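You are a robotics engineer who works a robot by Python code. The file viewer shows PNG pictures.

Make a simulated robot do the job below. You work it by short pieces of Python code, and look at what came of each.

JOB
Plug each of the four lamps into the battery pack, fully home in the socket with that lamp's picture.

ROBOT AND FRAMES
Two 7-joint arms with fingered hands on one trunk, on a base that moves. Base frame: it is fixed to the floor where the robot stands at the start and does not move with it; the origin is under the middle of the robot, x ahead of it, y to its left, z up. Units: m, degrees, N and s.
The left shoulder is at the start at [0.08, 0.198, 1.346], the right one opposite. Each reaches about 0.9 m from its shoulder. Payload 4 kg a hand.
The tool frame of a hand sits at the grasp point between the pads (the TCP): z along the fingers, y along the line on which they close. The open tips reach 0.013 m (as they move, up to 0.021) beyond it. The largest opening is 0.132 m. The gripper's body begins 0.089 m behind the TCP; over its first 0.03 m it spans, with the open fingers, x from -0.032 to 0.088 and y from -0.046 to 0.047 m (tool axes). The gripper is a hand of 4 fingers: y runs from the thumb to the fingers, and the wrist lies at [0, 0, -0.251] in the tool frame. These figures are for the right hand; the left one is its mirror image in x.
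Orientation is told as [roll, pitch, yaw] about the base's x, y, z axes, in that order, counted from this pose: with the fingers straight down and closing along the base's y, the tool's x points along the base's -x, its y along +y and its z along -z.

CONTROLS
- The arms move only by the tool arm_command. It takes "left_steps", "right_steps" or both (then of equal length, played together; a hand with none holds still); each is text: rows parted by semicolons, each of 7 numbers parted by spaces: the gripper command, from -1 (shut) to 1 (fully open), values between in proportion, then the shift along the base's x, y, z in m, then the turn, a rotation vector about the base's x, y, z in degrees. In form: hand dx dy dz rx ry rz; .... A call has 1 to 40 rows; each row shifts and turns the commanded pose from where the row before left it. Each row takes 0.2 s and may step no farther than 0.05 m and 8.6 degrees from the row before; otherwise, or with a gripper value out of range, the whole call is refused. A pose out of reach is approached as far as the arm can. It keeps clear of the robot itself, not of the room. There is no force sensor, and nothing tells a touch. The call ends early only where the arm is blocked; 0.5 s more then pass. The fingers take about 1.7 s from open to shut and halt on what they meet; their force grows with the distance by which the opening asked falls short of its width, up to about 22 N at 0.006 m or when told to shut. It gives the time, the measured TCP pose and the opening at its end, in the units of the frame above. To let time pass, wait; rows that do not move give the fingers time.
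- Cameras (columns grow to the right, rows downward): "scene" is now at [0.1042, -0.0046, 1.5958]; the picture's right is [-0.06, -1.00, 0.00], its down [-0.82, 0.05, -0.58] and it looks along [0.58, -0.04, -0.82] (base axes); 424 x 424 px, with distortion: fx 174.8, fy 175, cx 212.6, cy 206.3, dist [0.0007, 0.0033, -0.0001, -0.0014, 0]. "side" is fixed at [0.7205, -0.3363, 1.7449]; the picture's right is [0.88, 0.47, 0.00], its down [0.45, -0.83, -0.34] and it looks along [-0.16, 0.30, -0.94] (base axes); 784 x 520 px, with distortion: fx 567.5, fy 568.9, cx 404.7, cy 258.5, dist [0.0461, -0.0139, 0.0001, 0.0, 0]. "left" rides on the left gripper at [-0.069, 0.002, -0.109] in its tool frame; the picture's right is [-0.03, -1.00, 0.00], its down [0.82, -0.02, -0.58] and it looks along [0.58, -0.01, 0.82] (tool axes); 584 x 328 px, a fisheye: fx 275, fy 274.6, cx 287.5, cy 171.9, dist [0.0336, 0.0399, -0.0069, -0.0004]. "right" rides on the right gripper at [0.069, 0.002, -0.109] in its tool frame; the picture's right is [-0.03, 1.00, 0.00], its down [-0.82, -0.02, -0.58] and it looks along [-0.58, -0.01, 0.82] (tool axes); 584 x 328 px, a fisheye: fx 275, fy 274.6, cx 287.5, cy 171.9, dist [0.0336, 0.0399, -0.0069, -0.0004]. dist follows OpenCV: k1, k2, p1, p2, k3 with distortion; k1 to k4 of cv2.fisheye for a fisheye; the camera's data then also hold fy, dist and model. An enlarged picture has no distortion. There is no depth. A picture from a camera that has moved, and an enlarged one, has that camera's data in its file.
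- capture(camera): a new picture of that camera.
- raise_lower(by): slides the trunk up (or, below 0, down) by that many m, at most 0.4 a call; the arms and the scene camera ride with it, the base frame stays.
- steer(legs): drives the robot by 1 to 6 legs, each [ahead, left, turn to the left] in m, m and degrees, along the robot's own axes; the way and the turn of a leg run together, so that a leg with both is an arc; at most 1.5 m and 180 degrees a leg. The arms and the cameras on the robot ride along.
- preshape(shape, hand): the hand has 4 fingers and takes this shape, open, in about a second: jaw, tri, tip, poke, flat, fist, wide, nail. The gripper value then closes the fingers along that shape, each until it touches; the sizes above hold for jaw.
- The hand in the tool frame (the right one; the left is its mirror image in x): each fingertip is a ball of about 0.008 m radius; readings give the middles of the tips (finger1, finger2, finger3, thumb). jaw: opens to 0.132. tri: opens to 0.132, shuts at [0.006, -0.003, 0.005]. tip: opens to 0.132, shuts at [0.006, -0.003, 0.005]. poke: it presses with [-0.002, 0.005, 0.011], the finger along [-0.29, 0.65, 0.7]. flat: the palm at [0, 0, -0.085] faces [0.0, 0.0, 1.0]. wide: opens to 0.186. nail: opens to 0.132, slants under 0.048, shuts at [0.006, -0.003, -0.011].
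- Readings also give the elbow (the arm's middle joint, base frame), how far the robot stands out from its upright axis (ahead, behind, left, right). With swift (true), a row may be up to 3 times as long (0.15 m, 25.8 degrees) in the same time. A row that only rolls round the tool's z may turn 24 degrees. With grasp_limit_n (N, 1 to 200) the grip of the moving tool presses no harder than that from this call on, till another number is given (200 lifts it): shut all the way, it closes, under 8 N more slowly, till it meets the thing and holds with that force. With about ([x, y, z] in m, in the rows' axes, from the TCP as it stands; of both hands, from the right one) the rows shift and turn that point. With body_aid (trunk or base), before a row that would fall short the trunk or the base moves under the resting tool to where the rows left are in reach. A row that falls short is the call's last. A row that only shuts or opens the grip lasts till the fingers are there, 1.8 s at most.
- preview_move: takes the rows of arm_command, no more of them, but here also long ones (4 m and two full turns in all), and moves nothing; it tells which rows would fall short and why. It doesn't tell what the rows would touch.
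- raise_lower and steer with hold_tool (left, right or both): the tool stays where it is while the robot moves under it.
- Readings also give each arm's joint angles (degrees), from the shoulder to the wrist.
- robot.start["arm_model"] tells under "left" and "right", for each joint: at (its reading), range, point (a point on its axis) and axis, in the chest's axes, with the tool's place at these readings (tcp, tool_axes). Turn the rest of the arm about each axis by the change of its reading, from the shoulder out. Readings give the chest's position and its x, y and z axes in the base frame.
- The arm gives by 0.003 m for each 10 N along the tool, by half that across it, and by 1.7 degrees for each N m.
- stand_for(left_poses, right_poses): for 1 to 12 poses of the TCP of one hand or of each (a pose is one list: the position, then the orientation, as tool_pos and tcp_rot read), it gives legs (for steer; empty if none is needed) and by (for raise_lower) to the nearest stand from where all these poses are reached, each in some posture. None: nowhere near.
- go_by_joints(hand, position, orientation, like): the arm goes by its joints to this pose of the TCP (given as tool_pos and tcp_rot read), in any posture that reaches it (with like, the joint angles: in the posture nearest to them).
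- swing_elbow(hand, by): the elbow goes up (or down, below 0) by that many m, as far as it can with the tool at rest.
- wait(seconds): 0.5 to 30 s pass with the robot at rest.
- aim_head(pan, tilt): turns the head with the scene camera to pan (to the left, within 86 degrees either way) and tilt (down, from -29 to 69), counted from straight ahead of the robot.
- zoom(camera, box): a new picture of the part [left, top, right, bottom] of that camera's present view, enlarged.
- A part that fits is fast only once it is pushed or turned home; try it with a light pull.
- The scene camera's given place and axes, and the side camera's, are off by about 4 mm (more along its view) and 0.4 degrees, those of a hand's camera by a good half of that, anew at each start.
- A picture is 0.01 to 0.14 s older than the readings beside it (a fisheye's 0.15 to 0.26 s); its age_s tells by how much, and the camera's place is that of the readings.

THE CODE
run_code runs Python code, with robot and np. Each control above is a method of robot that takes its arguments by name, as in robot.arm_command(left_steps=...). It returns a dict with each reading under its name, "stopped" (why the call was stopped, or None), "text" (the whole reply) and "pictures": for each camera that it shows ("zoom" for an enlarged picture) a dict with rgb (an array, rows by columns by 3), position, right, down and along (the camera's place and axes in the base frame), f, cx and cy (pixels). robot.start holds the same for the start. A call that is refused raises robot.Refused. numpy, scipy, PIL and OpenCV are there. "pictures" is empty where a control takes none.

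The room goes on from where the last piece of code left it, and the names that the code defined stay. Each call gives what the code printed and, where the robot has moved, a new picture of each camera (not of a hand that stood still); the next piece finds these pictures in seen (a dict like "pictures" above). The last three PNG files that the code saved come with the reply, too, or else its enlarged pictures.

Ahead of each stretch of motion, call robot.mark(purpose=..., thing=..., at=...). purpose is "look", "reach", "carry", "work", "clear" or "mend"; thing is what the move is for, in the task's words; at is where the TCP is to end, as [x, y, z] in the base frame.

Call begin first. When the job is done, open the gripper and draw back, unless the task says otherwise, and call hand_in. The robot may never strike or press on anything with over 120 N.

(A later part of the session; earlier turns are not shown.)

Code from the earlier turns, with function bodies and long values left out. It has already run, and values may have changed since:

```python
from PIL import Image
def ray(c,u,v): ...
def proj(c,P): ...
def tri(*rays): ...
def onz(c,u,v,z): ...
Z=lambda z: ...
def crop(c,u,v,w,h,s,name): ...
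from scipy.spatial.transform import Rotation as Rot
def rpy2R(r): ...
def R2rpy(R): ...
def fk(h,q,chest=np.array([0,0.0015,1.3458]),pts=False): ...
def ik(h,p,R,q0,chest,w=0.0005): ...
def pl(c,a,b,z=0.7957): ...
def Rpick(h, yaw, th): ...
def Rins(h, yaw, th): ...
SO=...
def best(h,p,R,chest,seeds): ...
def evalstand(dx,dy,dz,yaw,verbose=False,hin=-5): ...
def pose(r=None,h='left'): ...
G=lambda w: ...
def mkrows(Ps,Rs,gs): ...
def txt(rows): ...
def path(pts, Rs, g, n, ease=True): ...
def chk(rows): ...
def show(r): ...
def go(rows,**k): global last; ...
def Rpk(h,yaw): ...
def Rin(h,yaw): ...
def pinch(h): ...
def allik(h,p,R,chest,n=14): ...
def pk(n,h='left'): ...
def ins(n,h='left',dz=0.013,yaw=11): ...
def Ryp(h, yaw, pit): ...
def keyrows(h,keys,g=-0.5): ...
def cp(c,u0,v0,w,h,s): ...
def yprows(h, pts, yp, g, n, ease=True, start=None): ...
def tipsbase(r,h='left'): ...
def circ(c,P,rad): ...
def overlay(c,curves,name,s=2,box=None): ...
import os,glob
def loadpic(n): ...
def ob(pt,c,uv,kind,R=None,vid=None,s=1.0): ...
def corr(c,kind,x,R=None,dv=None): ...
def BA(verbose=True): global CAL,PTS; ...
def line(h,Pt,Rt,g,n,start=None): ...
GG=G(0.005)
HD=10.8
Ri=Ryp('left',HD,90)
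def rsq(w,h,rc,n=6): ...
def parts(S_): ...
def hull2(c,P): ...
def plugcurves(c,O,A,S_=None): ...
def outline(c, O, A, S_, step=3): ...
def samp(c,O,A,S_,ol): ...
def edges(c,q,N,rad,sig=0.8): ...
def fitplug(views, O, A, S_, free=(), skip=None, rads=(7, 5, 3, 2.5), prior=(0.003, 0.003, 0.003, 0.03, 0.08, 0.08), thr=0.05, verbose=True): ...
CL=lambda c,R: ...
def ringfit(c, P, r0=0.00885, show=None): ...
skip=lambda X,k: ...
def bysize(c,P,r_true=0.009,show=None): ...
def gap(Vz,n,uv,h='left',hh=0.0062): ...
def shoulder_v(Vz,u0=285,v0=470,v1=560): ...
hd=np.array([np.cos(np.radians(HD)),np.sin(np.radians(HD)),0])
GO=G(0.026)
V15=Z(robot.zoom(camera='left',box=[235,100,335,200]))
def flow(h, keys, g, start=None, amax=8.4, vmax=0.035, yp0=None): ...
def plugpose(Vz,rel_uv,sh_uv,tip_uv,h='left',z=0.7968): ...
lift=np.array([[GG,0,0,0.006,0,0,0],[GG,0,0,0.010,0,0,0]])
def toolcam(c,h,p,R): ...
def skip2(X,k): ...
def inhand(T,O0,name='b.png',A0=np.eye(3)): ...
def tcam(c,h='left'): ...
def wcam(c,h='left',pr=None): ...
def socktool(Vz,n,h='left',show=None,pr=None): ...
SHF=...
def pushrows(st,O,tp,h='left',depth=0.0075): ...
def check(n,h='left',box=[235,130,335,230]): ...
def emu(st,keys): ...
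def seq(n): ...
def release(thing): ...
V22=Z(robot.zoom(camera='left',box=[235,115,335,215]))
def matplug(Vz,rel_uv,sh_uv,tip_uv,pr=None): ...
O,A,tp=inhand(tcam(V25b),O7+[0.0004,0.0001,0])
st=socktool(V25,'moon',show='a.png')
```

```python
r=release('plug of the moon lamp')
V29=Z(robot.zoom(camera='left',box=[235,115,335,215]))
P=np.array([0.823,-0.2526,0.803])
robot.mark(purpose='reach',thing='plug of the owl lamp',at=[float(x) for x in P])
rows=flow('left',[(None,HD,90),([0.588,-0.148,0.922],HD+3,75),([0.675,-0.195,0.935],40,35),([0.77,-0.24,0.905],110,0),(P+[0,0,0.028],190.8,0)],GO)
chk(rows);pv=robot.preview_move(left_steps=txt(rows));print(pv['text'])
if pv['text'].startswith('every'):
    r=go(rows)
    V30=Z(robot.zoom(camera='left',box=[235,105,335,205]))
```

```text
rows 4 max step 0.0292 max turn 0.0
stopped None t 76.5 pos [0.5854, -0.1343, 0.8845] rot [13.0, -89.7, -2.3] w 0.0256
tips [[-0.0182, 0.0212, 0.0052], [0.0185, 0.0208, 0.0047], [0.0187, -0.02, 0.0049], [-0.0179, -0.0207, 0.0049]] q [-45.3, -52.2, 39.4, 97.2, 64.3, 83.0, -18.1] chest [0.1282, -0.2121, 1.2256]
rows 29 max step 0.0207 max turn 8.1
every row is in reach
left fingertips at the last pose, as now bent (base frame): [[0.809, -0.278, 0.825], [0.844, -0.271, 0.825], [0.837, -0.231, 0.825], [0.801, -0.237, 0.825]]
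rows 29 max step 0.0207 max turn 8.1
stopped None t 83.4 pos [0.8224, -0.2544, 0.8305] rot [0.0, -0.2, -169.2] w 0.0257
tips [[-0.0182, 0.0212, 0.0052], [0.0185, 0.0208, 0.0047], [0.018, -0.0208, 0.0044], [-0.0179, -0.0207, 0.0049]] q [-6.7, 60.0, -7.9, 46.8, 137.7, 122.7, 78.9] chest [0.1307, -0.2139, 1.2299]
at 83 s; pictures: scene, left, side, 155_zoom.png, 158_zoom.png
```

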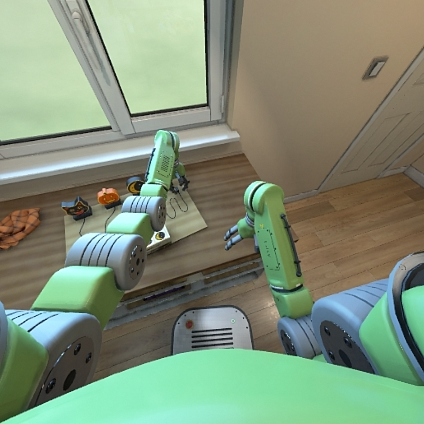

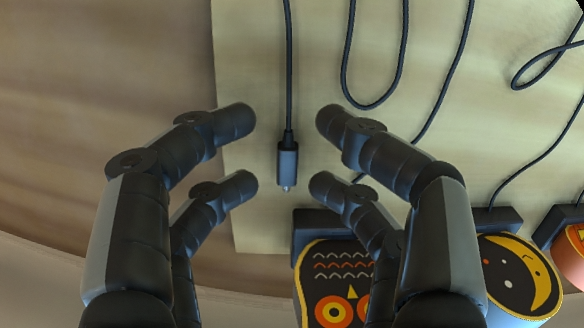

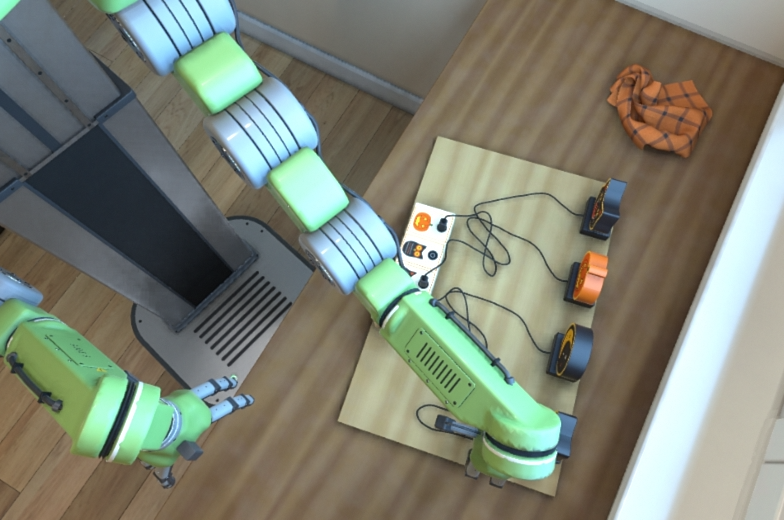

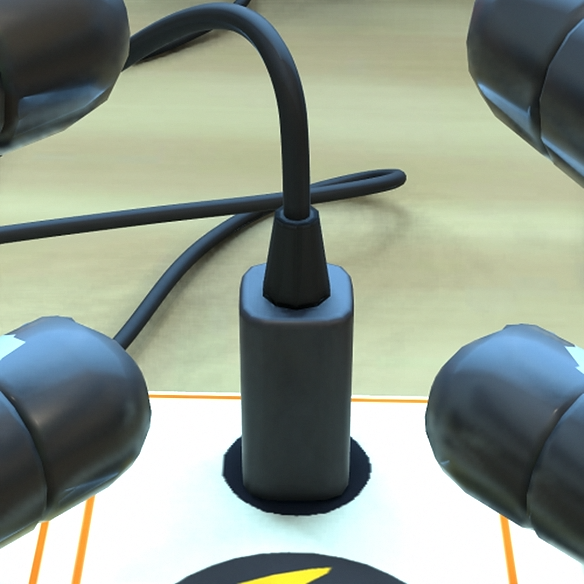

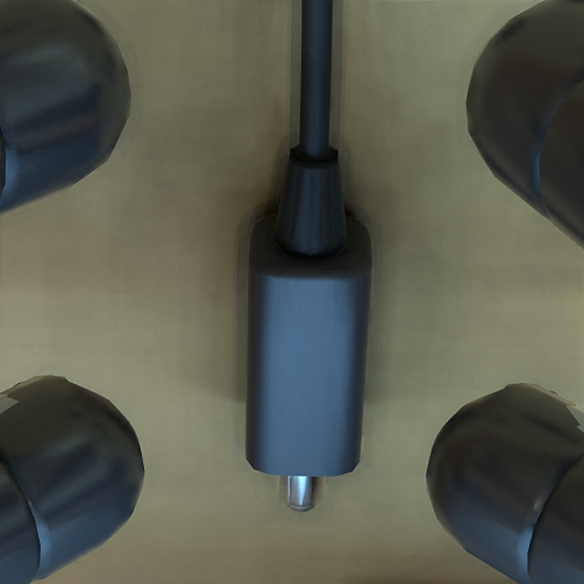

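```python
s,yaw,zs=matplug(V30,(314,154),(302,476),(300,512))
Rg=Rpk('left',yaw)
Po=s-Rg@[0.0368,0.0003,0];Po[2]=0.803;print(Po)
assert abs(yaw-10.8)<2.5 and abs(zs-0.7965)<0.003
r=go(np.vstack([line('left',Po,Rg,GO,4),[[GO,0,0,0,0,0,0],[GG,0,0,0,0,0,0]]]))
V31=Z(robot.zoom(camera='left',box=[235,140,335,240]))
```

```text
shoulder [ 0.86   -0.2458  0.8027] len 0.04588 z by size 0.7983 yaw 10.38 tool [ 0.0386 -0.0014  0.0277]
[ 0.8238 -0.2521  0.803 ]
rows 6 max step 0.0102 max turn 0.17
stopped None t 85.9 pos [0.8246, -0.2523, 0.8036] rot [0.3, 0.0, -169.7] w 0.0062
tips [[-0.018, 0.005, 0.0015], [0.0183, 0.0104, 0.0045], [0.0178, -0.0121, 0.0045], [-0.0181, -0.0052, 0.003]] q [-6.4, 60.6, -9.8, 43.2, 142.0, 114.9, 82.5] chest [0.1307, -0.2139, 1.23]
at 86 s; pictures: scene, left, side, 161_zoom.png
```

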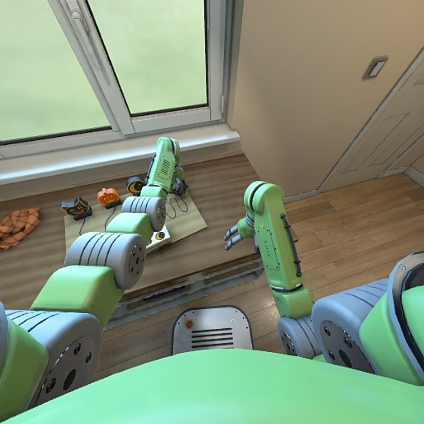

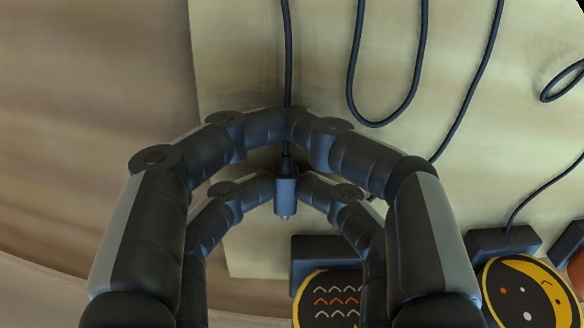

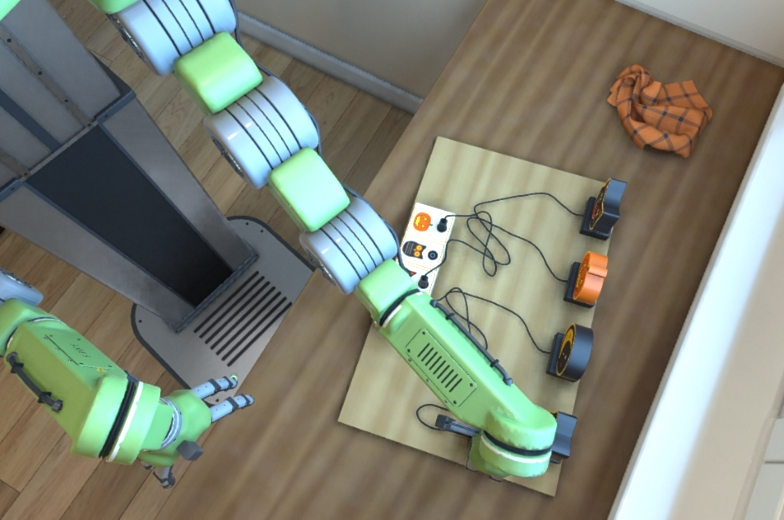

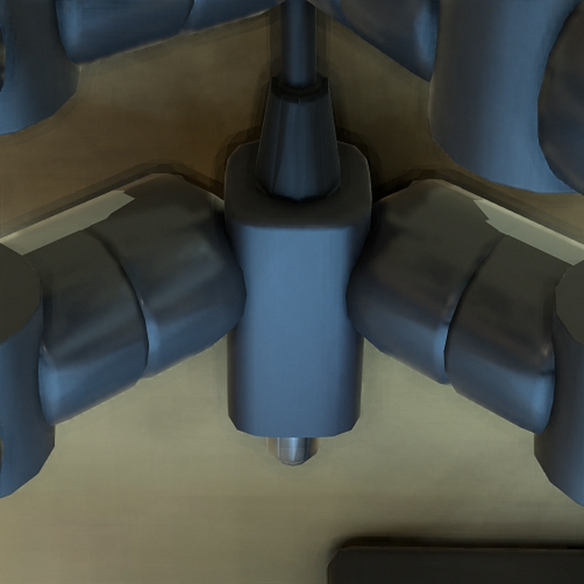

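```python
tipT=np.array([0.0455,0.0003,0.0055])
Ph=SO['owl']+[-0.0005,0,0.010]-Ri@tipT
p,R=pose();p1=p+[0,0,0.016]
rows=flow('left',[(None,yaw+180,0),(p1+[-0.004,0.002,0.028],yaw+174,0),([0.775,-0.20,0.90],138,0),([0.735,-0.11,0.93],75,8),([0.675,-0.04,0.95],28,45),([0.615,-0.025,0.947],HD+1,78),(Ph+[0,0,0.03],HD,89),(Ph,HD,90)],GG,start=(p1,R))
rows=np.vstack([lift,rows]);chk(rows)
robot.mark(purpose='carry',thing='plug of the owl lamp',at=[float(x) for x in Ph])
pv=robot.preview_move(left_steps=txt(rows));print(pv['text'])
if pv['text'].startswith('every'):
    r=go(rows)
    V32=Z(robot.zoom(camera='left',box=[235,152,335,252]))
    V32b=Z(robot.zoom(camera='left',box=[235,140,335,240]))
```

```text
rows 32 max step 0.0316 max turn 8.13
every row is in reach
left fingertips at the last pose, as now bent (base frame): [[0.6, -0.019, 0.9], [0.602, -0.013, 0.864], [0.606, -0.035, 0.864], [0.603, -0.029, 0.9]]
rows 32 max step 0.0316 max turn 8.13
stopped None t 93.6 pos [0.5991, -0.0245, 0.8823] rot [13.5, -89.9, -2.8] w 0.0054
tips [[-0.0183, 0.0095, 0.0049], [0.018, 0.0113, 0.0055], [0.0176, -0.0113, 0.0059], [-0.0178, -0.0101, 0.0054]] q [-3.6, -42.6, 2.2, 123.9, 69.7, 33.4, 4.8] chest [0.1271, -0.2123, 1.2265]
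at 94 s; pictures: scene, left, side, 165_zoom.png, 166_zoom.png
```

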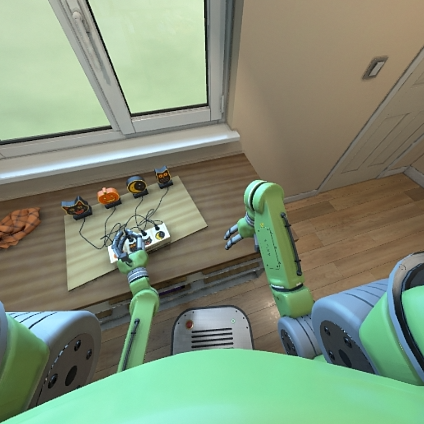

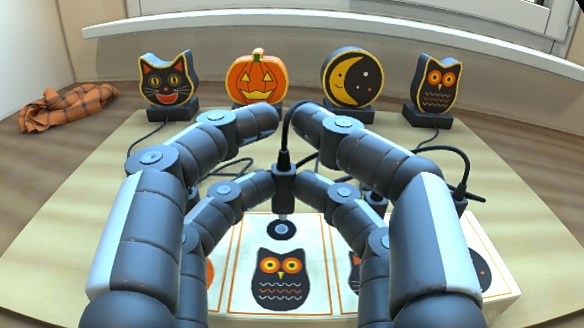

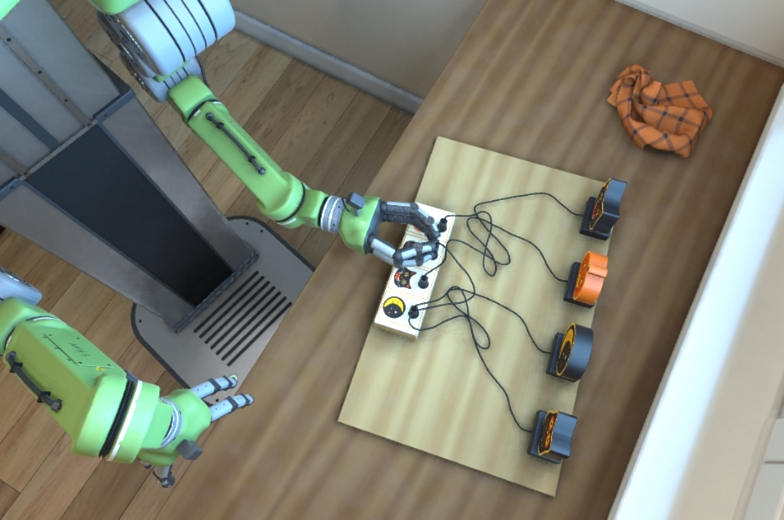

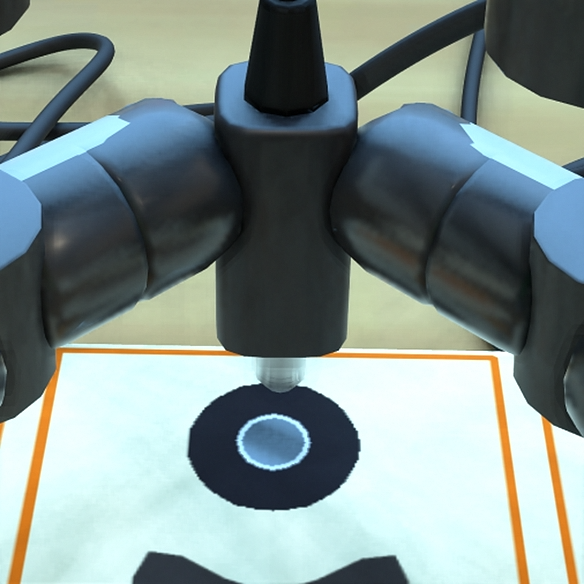

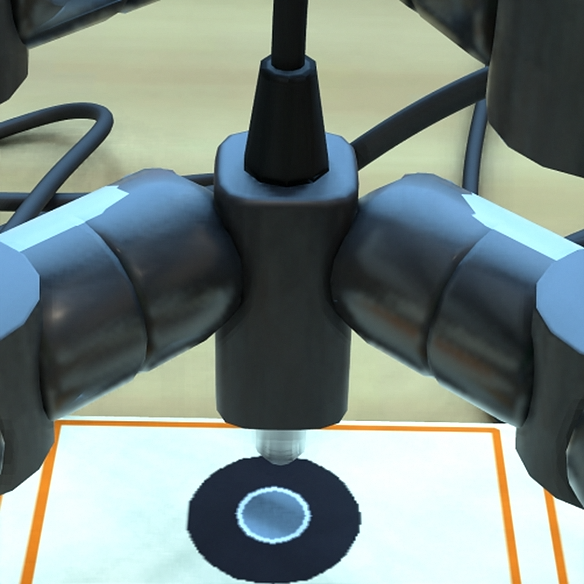

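```python
O,A,tp=inhand(tcam(V32b),np.array([0.0347,0.0006,0.0046]))
st=socktool(V32,'owl')
Sx=Z(robot.zoom(camera='side',box=[360,200,560,360]));Image.fromarray(Sx['rgb']).save('a.png')
Sy=Z(robot.zoom(camera='left',box=[390,120,520,250]));Image.fromarray(Sy['rgb']).save('c.png')
```

```text
n 270 med res px 0.25038413595083786
shoulder [0.0349 0.0006 0.0046] tip [0.0446 0.0005 0.0044] rot [-0.9794  1.4058 -0.1642] pinch z 0.0051
socket by size [ 0.6048 -0.0222  0.8275] 87 tool [0.0547 0.0012 0.0061]
at 94 s; pictures: b.png, a.png, c.png
```

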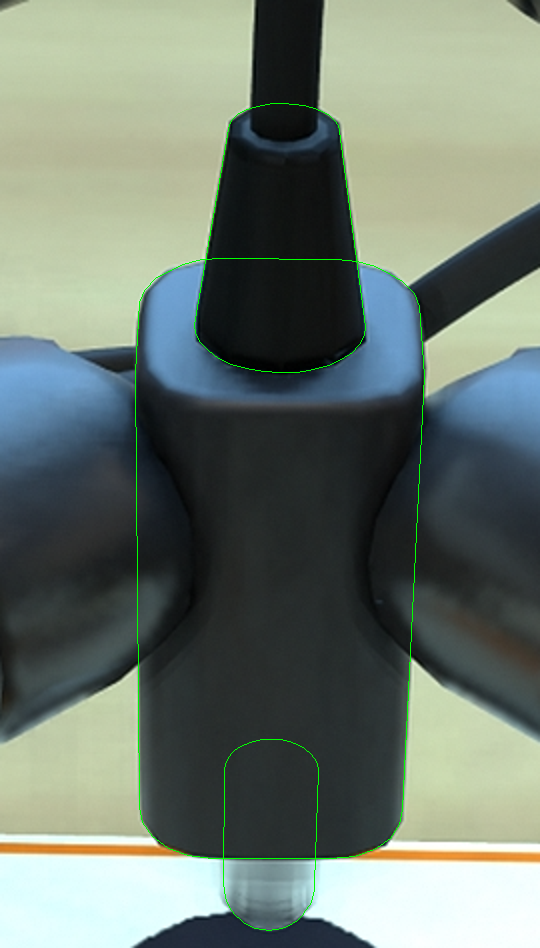

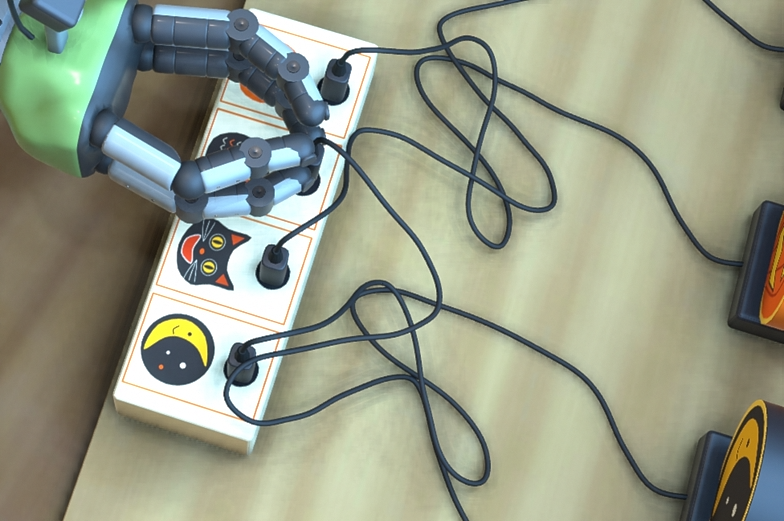

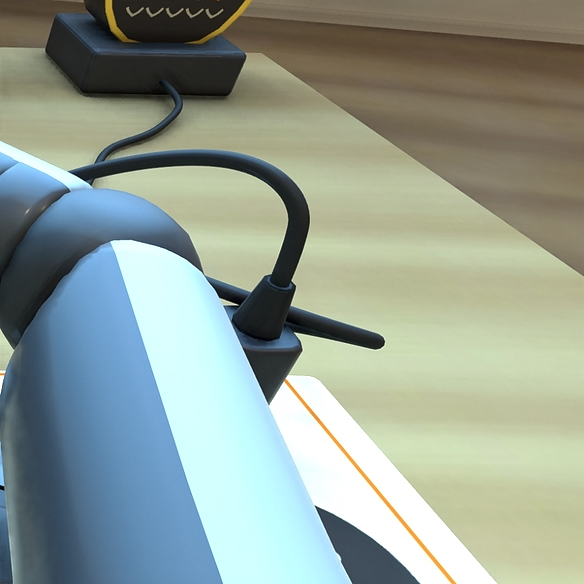

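```python
robot.mark(purpose='work',thing='owl plug into the owl socket',at=[0.60,-0.0235,0.862])
r=go(pushrows(st,O,tp))
V33=check('owl')
```

```text
lateral mm [0.7401 0.9649 0.    ] to touch mm 9.570476858164309
rows 5 max step 0.0039 max turn 0.0
stopped None t 95.1 pos [0.6003, -0.0239, 0.8682] rot [-163.2, -89.8, 173.9] w 0.0055
tips [[-0.0183, 0.0095, 0.0049], [0.0176, 0.0111, 0.0047], [0.0178, -0.0104, 0.0056], [-0.0178, -0.0101, 0.0054]] q [-2.5, -40.9, 0.5, 121.5, 64.5, 32.9, 10.9] chest [0.1268, -0.2133, 1.2281]
socket by size [ 0.6049 -0.0229  0.8276] 69 tool [0.0406 0.0001 0.0046]
shoulder v 515.5 ring v 556.5 gap mm 2.55
at 95 s; pictures: scene, left, side, 171_zoom.png
```

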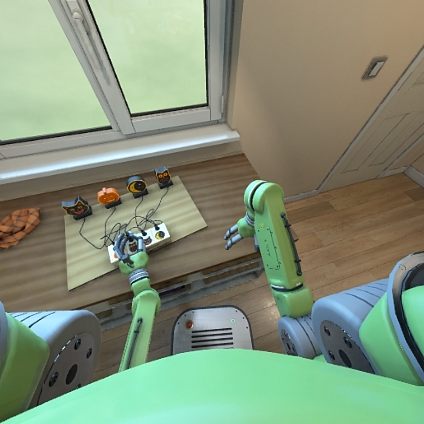

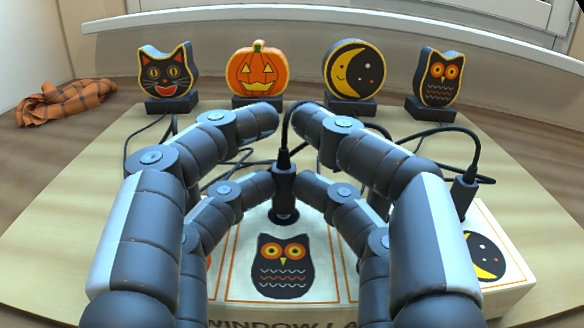

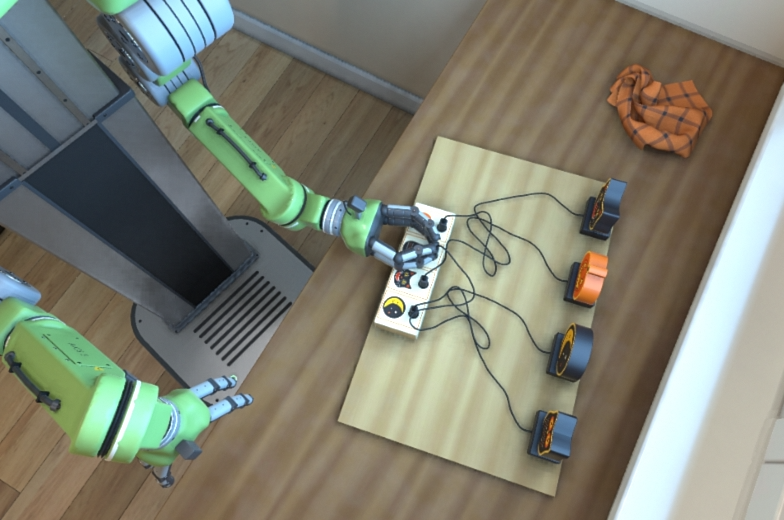

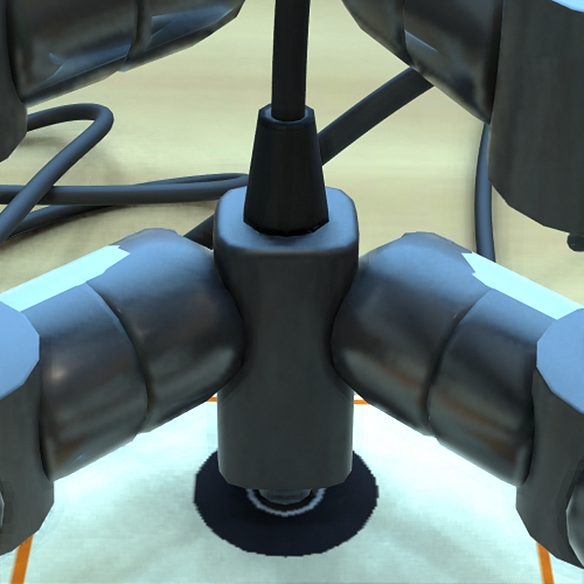

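```python
r=go(np.array([[GG,0.00005,0,-0.00255,0,0,0]]*4+[[GG,0,0,0,0,0,0]]))
V34=check('owl')
```

```text
rows 5 max step 0.0026 max turn 0.0
stopped None t 96.3 pos [0.6001, -0.0244, 0.8615] rot [-172.9, -89.5, -176.4] w 0.0058
tips [[-0.0183, 0.0095, 0.0049], [0.0176, 0.0111, 0.0047], [0.0178, -0.0104, 0.0056], [-0.0178, -0.0101, 0.0054]] q [-2.7, -40.0, -0.3, 120.0, 61.6, 33.7, 13.7] chest [0.1249, -0.2124, 1.2279]
socket by size [ 0.6055 -0.0231  0.8282] 51 tool [0.0334 0.0003 0.0052]
shoulder v 472.5 ring v 495.2 gap mm 0.19
at 96 s; pictures: scene, left, side, 174_zoom.png
```

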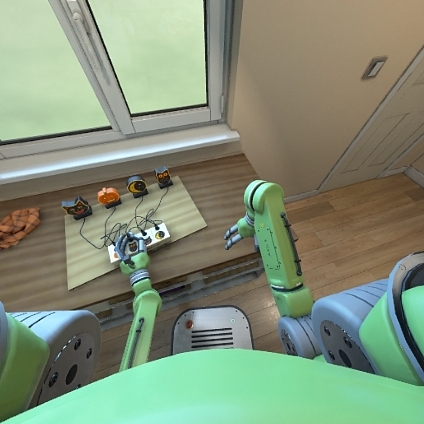

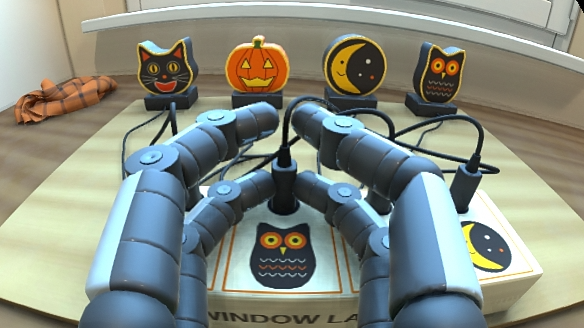

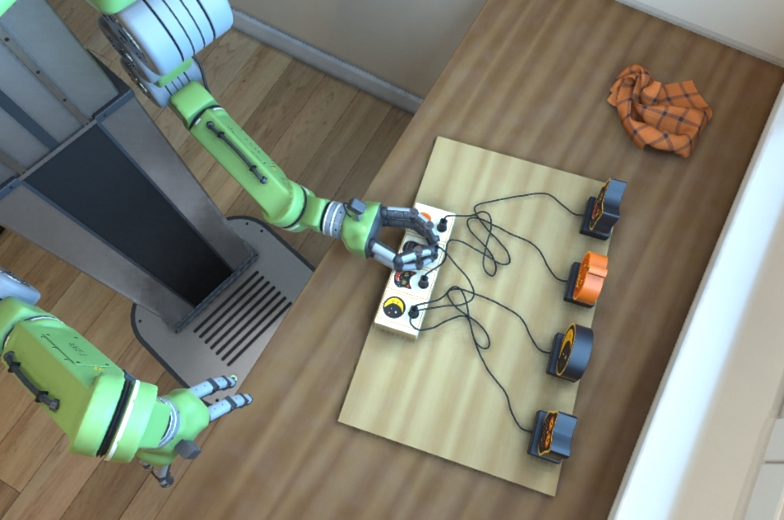

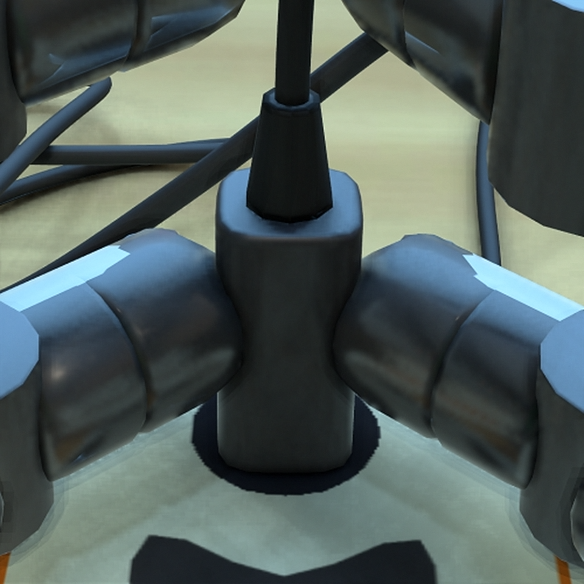

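```python
r=go(np.array([[GG,-0.0002,0,0.0045,0,0,0],[GG,0,0,0.0036,0,0,0],[GG,0,0,0,0,0,0]]))
V35=check('owl')
```

```text
rows 3 max step 0.0045 max turn 0.0
stopped None t 97.0 pos [0.5997, -0.0235, 0.8618] rot [-5.7, -89.8, 16.4] w 0.0059
tips [[-0.0183, 0.0095, 0.0049], [0.0176, 0.0111, 0.0047], [0.0178, -0.0104, 0.0056], [-0.0178, -0.0101, 0.0054]] q [-2.7, -40.8, 0.3, 120.8, 64.0, 33.2, 11.5] chest [0.1263, -0.2125, 1.2271]
socket by size [ 0.6045 -0.0224  0.8279] 53 tool [0.0338 0.0002 0.0051]
shoulder v 477.5 ring v 500.9 gap mm 0.24
at 97 s; pictures: scene, left, side, 177_zoom.png
```

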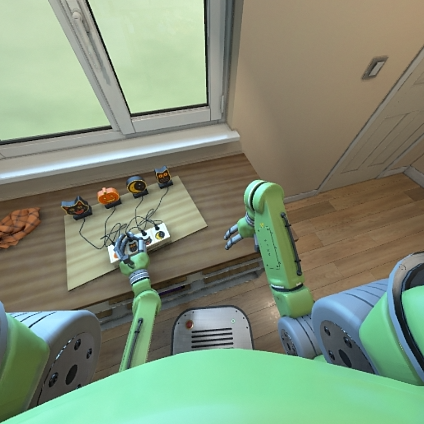

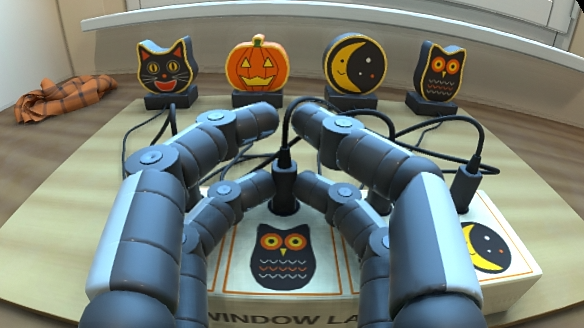

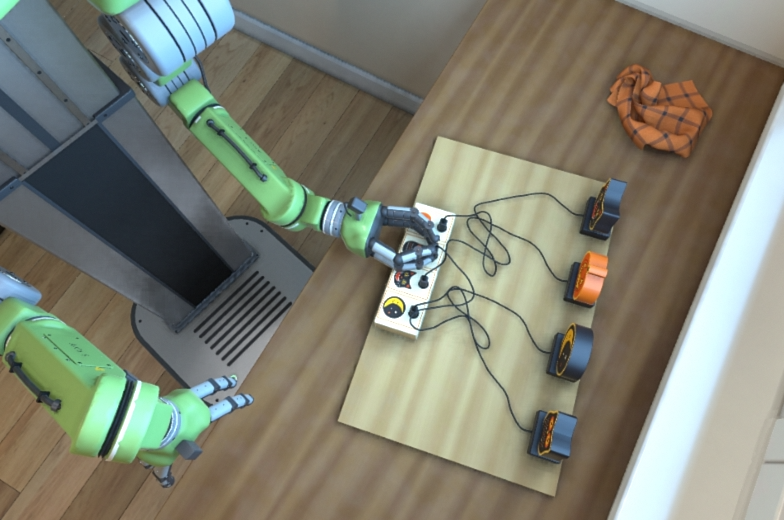

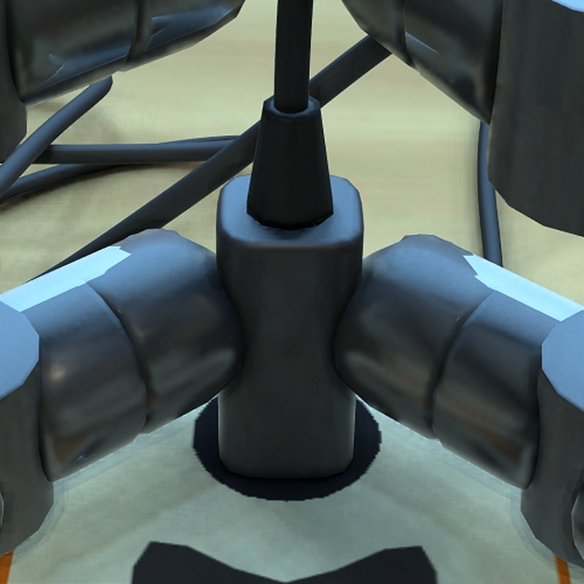

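```python
p,R=pose()
rel=np.array([[GO,0,0,-0.001,0,0,0],[GO,0,0,0,0,0,0],[GO,*(-0.012*hd+[0,0,0.001]),0,0,0],[GO,*(-0.018*hd+[0,0,0.006]),0,0,0]])
p1=p+rel[:,1:4].sum(0)
Pe=np.array([0.515,-0.035,0.965])
rows=flow('left',[(None,HD,90),([0.548,-0.033,0.90],HD,78),(Pe,HD,50)],[(0,GO),(0.3,GO),(0.85,1),(1,1)],start=(p1,R))
rows=np.vstack([rel,rows,[[1,0,0,0,0,0,0]]]);chk(rows)
pv=robot.preview_move(left_steps=txt(rows));print(pv['text'])
if pv['text'].startswith('every'):
    robot.mark(purpose='clear',thing='plug of the owl lamp',at=[float(x) for x in Pe])
    r=go(rows)
    F1=Z(robot.zoom(camera='side',box=[365,195,505,345]))
```

```text
rows 12 max step 0.0204 max turn 6.61
left hand would fall short: row 10, 11 (row 10: joint 2, 4 at its end (1 is at the shoulder); short by 0.017 m and 7.0 degrees; the last pose is in reach with the trunk moved by 0.05 m; with body_aid the robot looks for a place from which the rows are in reach)
left fingertips at the last pose, as now bent (base frame): [[0.528, -0.022, 0.976], [0.505, -0.026, 0.949], [0.509, -0.047, 0.949], [0.532, -0.042, 0.976]]
at 97 s; pictures: scene, side
```

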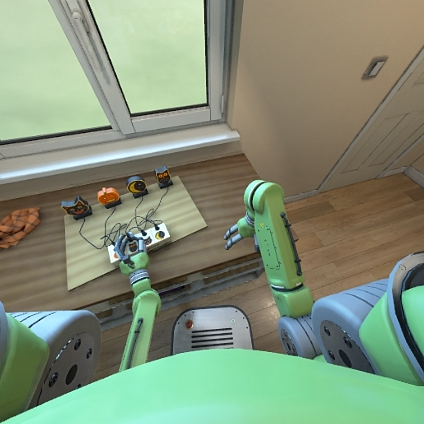

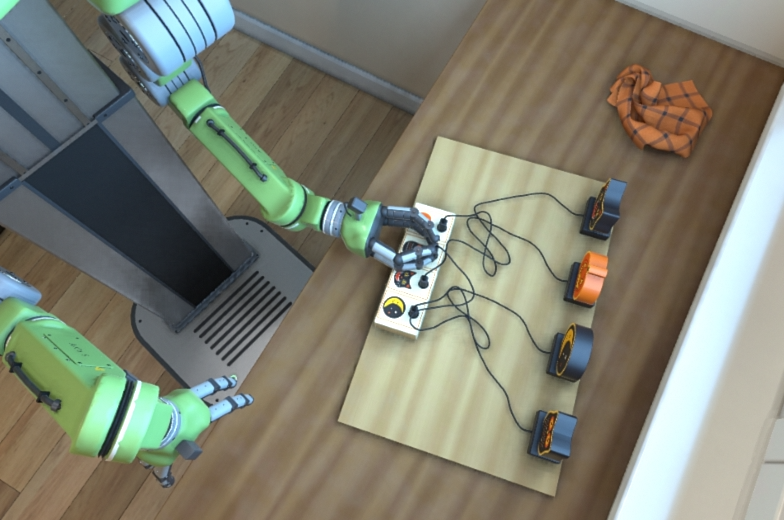

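```python
p,R=pose()
rows=np.vstack([rel,[[G(0.05),*(-0.01*hd+[0,0,0.016]),0,0,0],[1,*(-0.003*hd+[0,0,0.018]),0,0,0]]]);chk(rows)
pv=robot.preview_move(left_steps=txt(rows));print(pv['text'])
if pv['text'].startswith('every'):
    robot.mark(purpose='clear',thing='plug of the owl lamp',at=[0.46,-0.007,0.902])
    r=go(rows)
    F0=Z(robot.zoom(camera='left',box=[235,125,335,225]))
```

```text
rows 6 max step 0.019 max turn 0.0
every row is in reach
left fingertips at the last pose, as now bent (base frame): [[0.561, -0.021, 0.92], [0.56, -0.02, 0.884], [0.565, -0.041, 0.884], [0.564, -0.04, 0.92]]
rows 6 max step 0.019 max turn 0.0
stopped None t 98.7 pos [0.5583, -0.0307, 0.903] rot [11.7, -89.8, -1.1] w 0.0682
tips [[-0.0178, 0.0413, 0.0064], [0.018, 0.0411, 0.0041], [0.0179, -0.0419, 0.0065], [-0.0186, -0.0431, 0.0056]] q [-18.8, -50.0, 2.3, 129.8, 68.7, 51.1, -2.4] chest [0.1265, -0.212, 1.2273]
at 99 s; pictures: scene, left, side, 183_zoom.png
```

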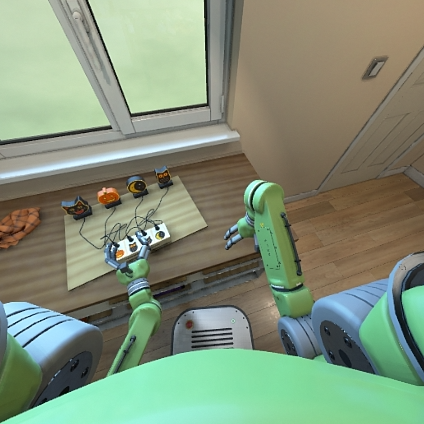

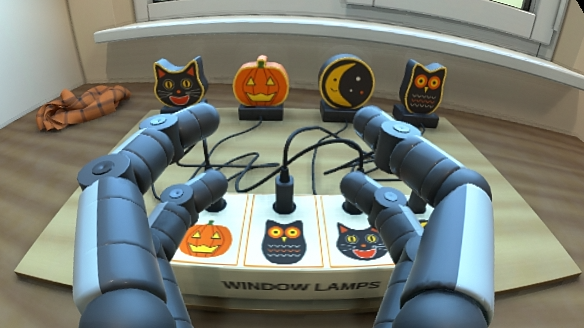

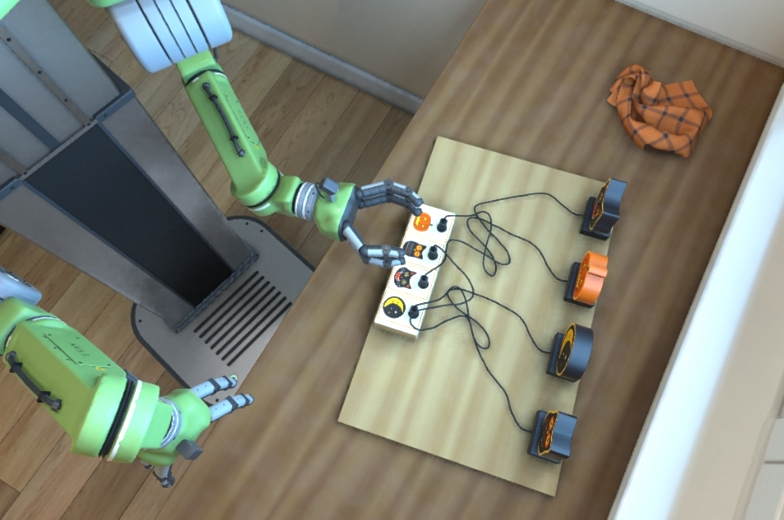

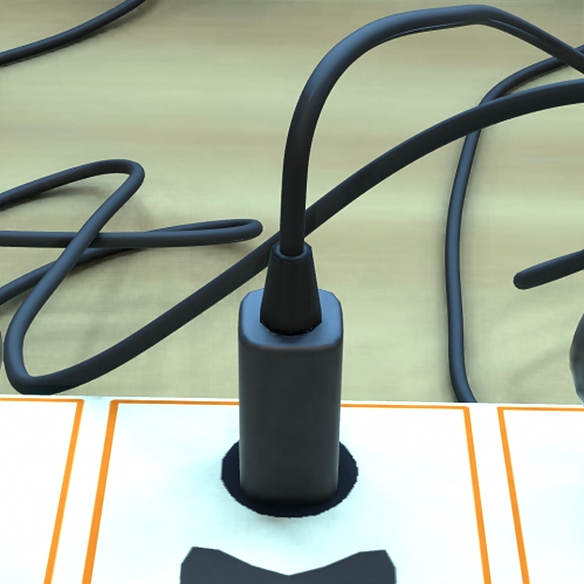

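```python
last=robot.steer(legs=[[-0.10,0,0]]);show(last)
F1=Z(robot.zoom(camera='left',box=[250,110,450,210]))
F2=Z(robot.zoom(camera='side',box=[360,150,660,480]))
q=proj(robot.capture(camera='scene')['pictures']['scene'],[0.66,-0.05,0.83])[0].astype(int)
F3=Z(robot.zoom(camera='scene',box=[int(q[0]-55),int(q[1]-60),int(q[0]+55),int(q[1]+40)]))
```

```text
stopped None t 101.0 pos [0.4579, -0.0063, 0.9028] rot [-27.2, -90.1, 37.8] w 0.1316
tips [[-0.0184, 0.0745, 0.0058], [0.0179, 0.0739, 0.0063], [0.0179, -0.0743, 0.005], [-0.0171, -0.074, 0.006]] q [-19.1, -50.0, 2.3, 129.8, 68.4, 51.5, -2.3] chest [0.029, -0.1881, 1.2265]
at 101 s; pictures: scene, right, left, side, 186_zoom.png, 187_zoom.png, 189_zoom.png
```

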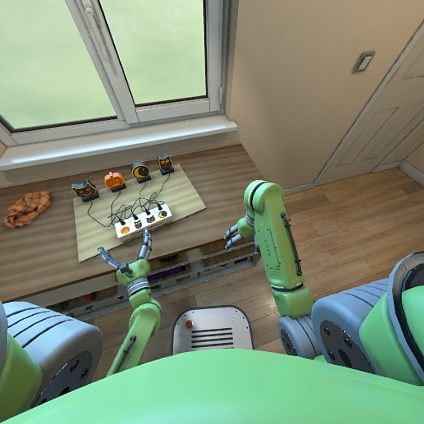

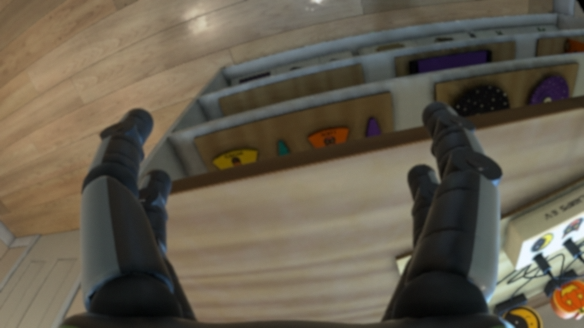

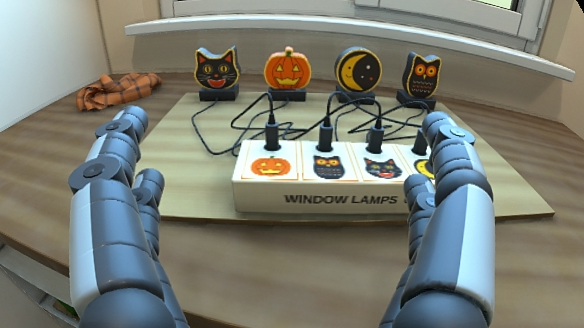

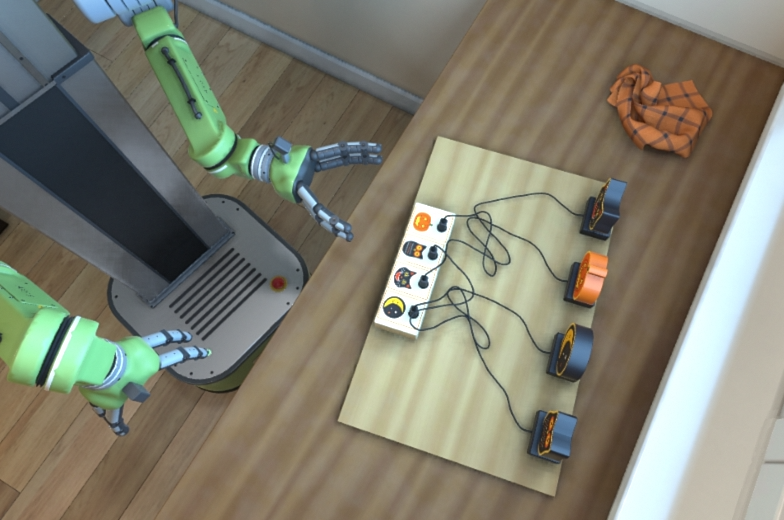

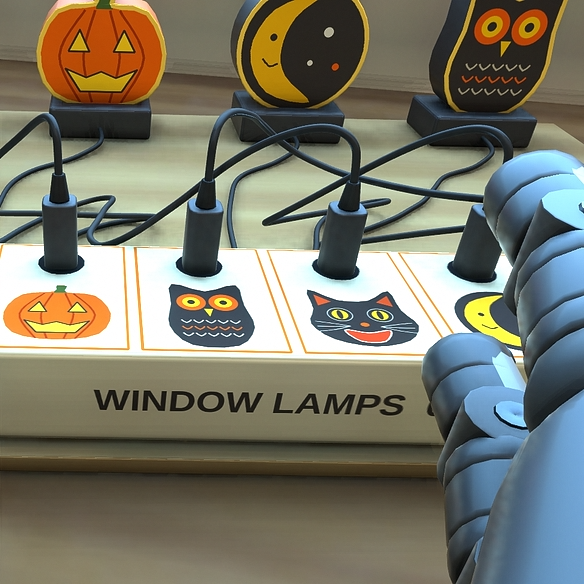

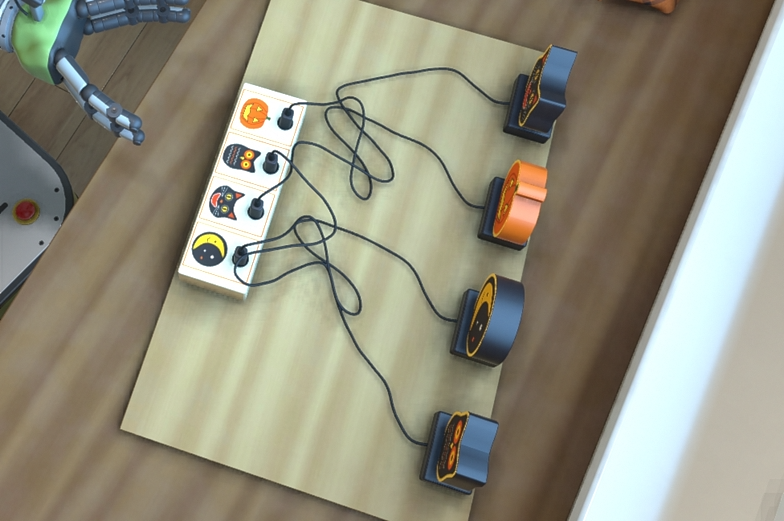

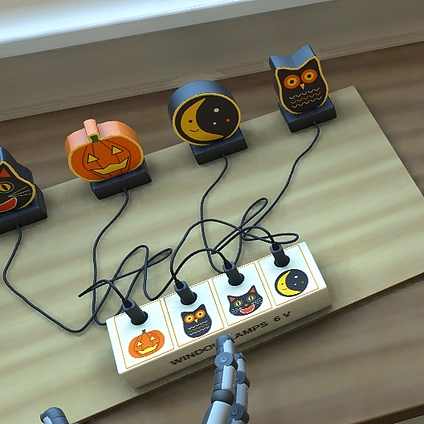

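```python
cl=robot.capture(camera='left')['pictures']['left'];ims=[]
for n in('pump','owl','cat','moon'):
    q=proj(wcam(cl),SO[n]+[0,0,0.012])[0].astype(int)
    zz=Z(robot.zoom(camera='left',box=[int(q[0]-48),int(q[1]-48),int(q[0]+48),int(q[1]+48)]))
    c=wcam(zz);qq=proj(c,SO[n]+[0,0,0.014])[0].astype(int)
    ims.append(np.array(Image.fromarray(zz['rgb']).crop((qq[0]-85,qq[1]-150,qq[0]+85,qq[1]+130)).resize((340,560),Image.BICUBIC)))
Image.fromarray(np.hstack(ims)).save('a.png')
cr=robot.capture(camera='right')['pictures']['right'];q=proj(cr,SO['cat'])[0].astype(int);print(q)
zz=Z(robot.zoom(camera='right',box=[500,205,584,295]));Image.fromarray(zz['rgb'][::-1,::-1]).save('b.png')
Sx=Z(robot.zoom(camera='side',box=[360,190,500,350]));Image.fromarray(Sx['rgb']).save('c.png')
```

```text
[563 241]
at 101 s; pictures: a.png, b.png, c.png
```

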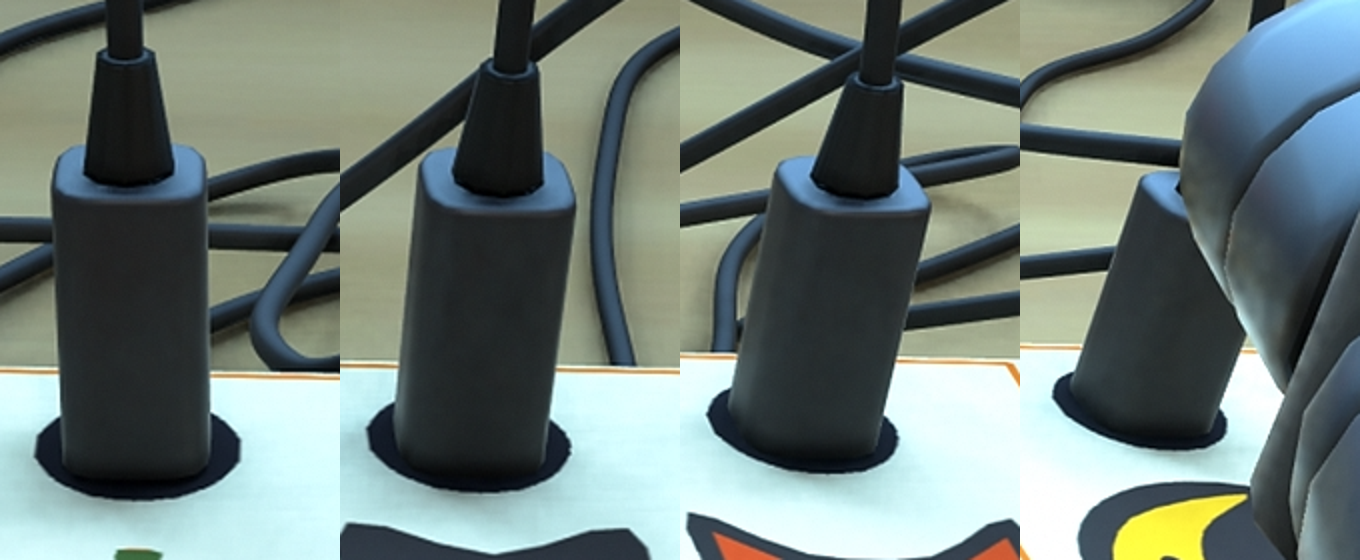

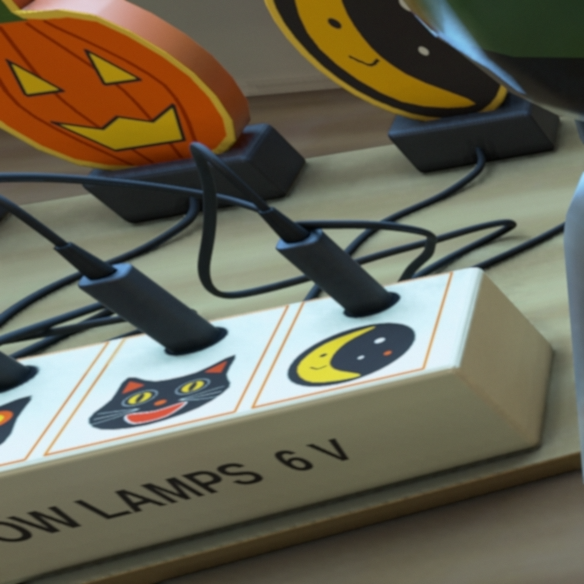

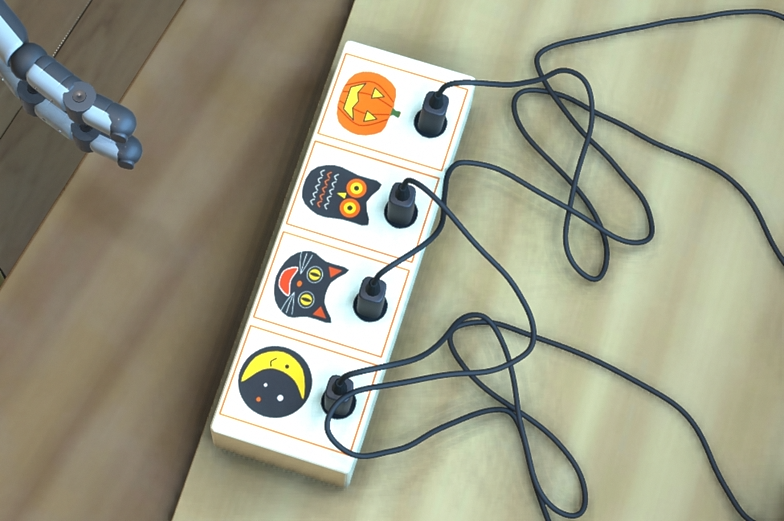

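```python
def seat(Vz,n,pr,label):
    p,R=pr;c=wcam(Vz,'left',pr);P,rr,k=bysize(c,SO[n])
    A0=Ryp('left',HD,90)
    sk=lambda X,k:((k==2))|((k==1)&(X[:,0]<-0.032)&(np.abs(X[:,1])<0.0018))|((k==0)&(X[:,0]<-0.024)&(np.abs(X[:,1])<0.004))
    O,A,_,D=fitplug([c],P+[0,0,0.0003],A0,SHF,skip=sk,prior=(.002,.002,.0001,.1,.03,.03),rads=(6,4,3,2.5),verbose=False)
    d=(O-P)@A0;print(label,n,'gap',round(-d[0]*1000,2),'side',round(d[1]*1000,2),'fwd',round(d[2]*1000,2),'rot',Rot.from_matrix(A0.T@A).as_rotvec(degrees=True).round(1),k)
    q=proj(c,P)[0].astype(int);t=np.linspace(0,2*np.pi,60)
    overlay(c,plugcurves(c,O,A,SHF)[:2]+[proj(c,P+0.009*np.c_[np.cos(t),np.sin(t),0*t])],'t.png',s=2,box=(q[0]-95,q[1]-310,q[0]+95,q[1]+60))
    return np.array(Image.open('t.png'))
ims=[seat(V15,'pump',(np.array([0.5565,0.0244,0.8768]),rpy2R([-43.9,-89.7,54.5])),'close'),
seat(F0,'owl',(np.array([0.5583,-0.0307,0.903]),rpy2R([11.7,-89.8,-1.1])),'close'),
seat(V22,'cat',(np.array([0.5766,-0.0834,0.8827]),rpy2R([57.0,-89.8,-46.3])),'close'),
seat(V29,'moon',(np.array([0.5854,-0.1343,0.8845]),rpy2R([13.0,-89.7,-2.3])),'close')]
Image.fromarray(np.hstack(ims)).save('a.png');os.remove('t.png')
NZ={}
for n in('pump','owl','cat'):
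    q=proj(wcam(cl),SO[n]+[0,0,0.012])[0].astype(int)
    NZ[n]=Z(robot.zoom(camera='left',box=[int(q[0]-48),int(q[1]-48),int(q[0]+48),int(q[1]+48)]))
    seat(NZ[n],n,pose(),'now')
os.remove('t.png')
```

```text
close pump gap 2.88 side 0.16 fwd -2.07 rot [ 0.1 -4.2 -1.6] 68
close owl gap 2.56 side 0.05 fwd -1.72 rot [-0.6 -3.6 -0.6] 69
close cat gap 2.16 side 0.1 fwd -2.28 rot [-0.7 -0.5 -1.6] 69
close moon gap 2.34 side 0.11 fwd -2.4 rot [-0.5 -1.2 -1. ] 69
now pump gap 1.85 side -0.05 fwd -2.48 rot [-0.4  1.2 -1.2] 70
now owl gap 1.12 side 0.08 fwd -0.01 rot [-1.5 -4.4 -1. ] 69
now cat gap 1.5 side 1.02 fwd -2.27 rot [ 0.  -0.4 -1.6] 67
at 101 s; pictures: a.png
```

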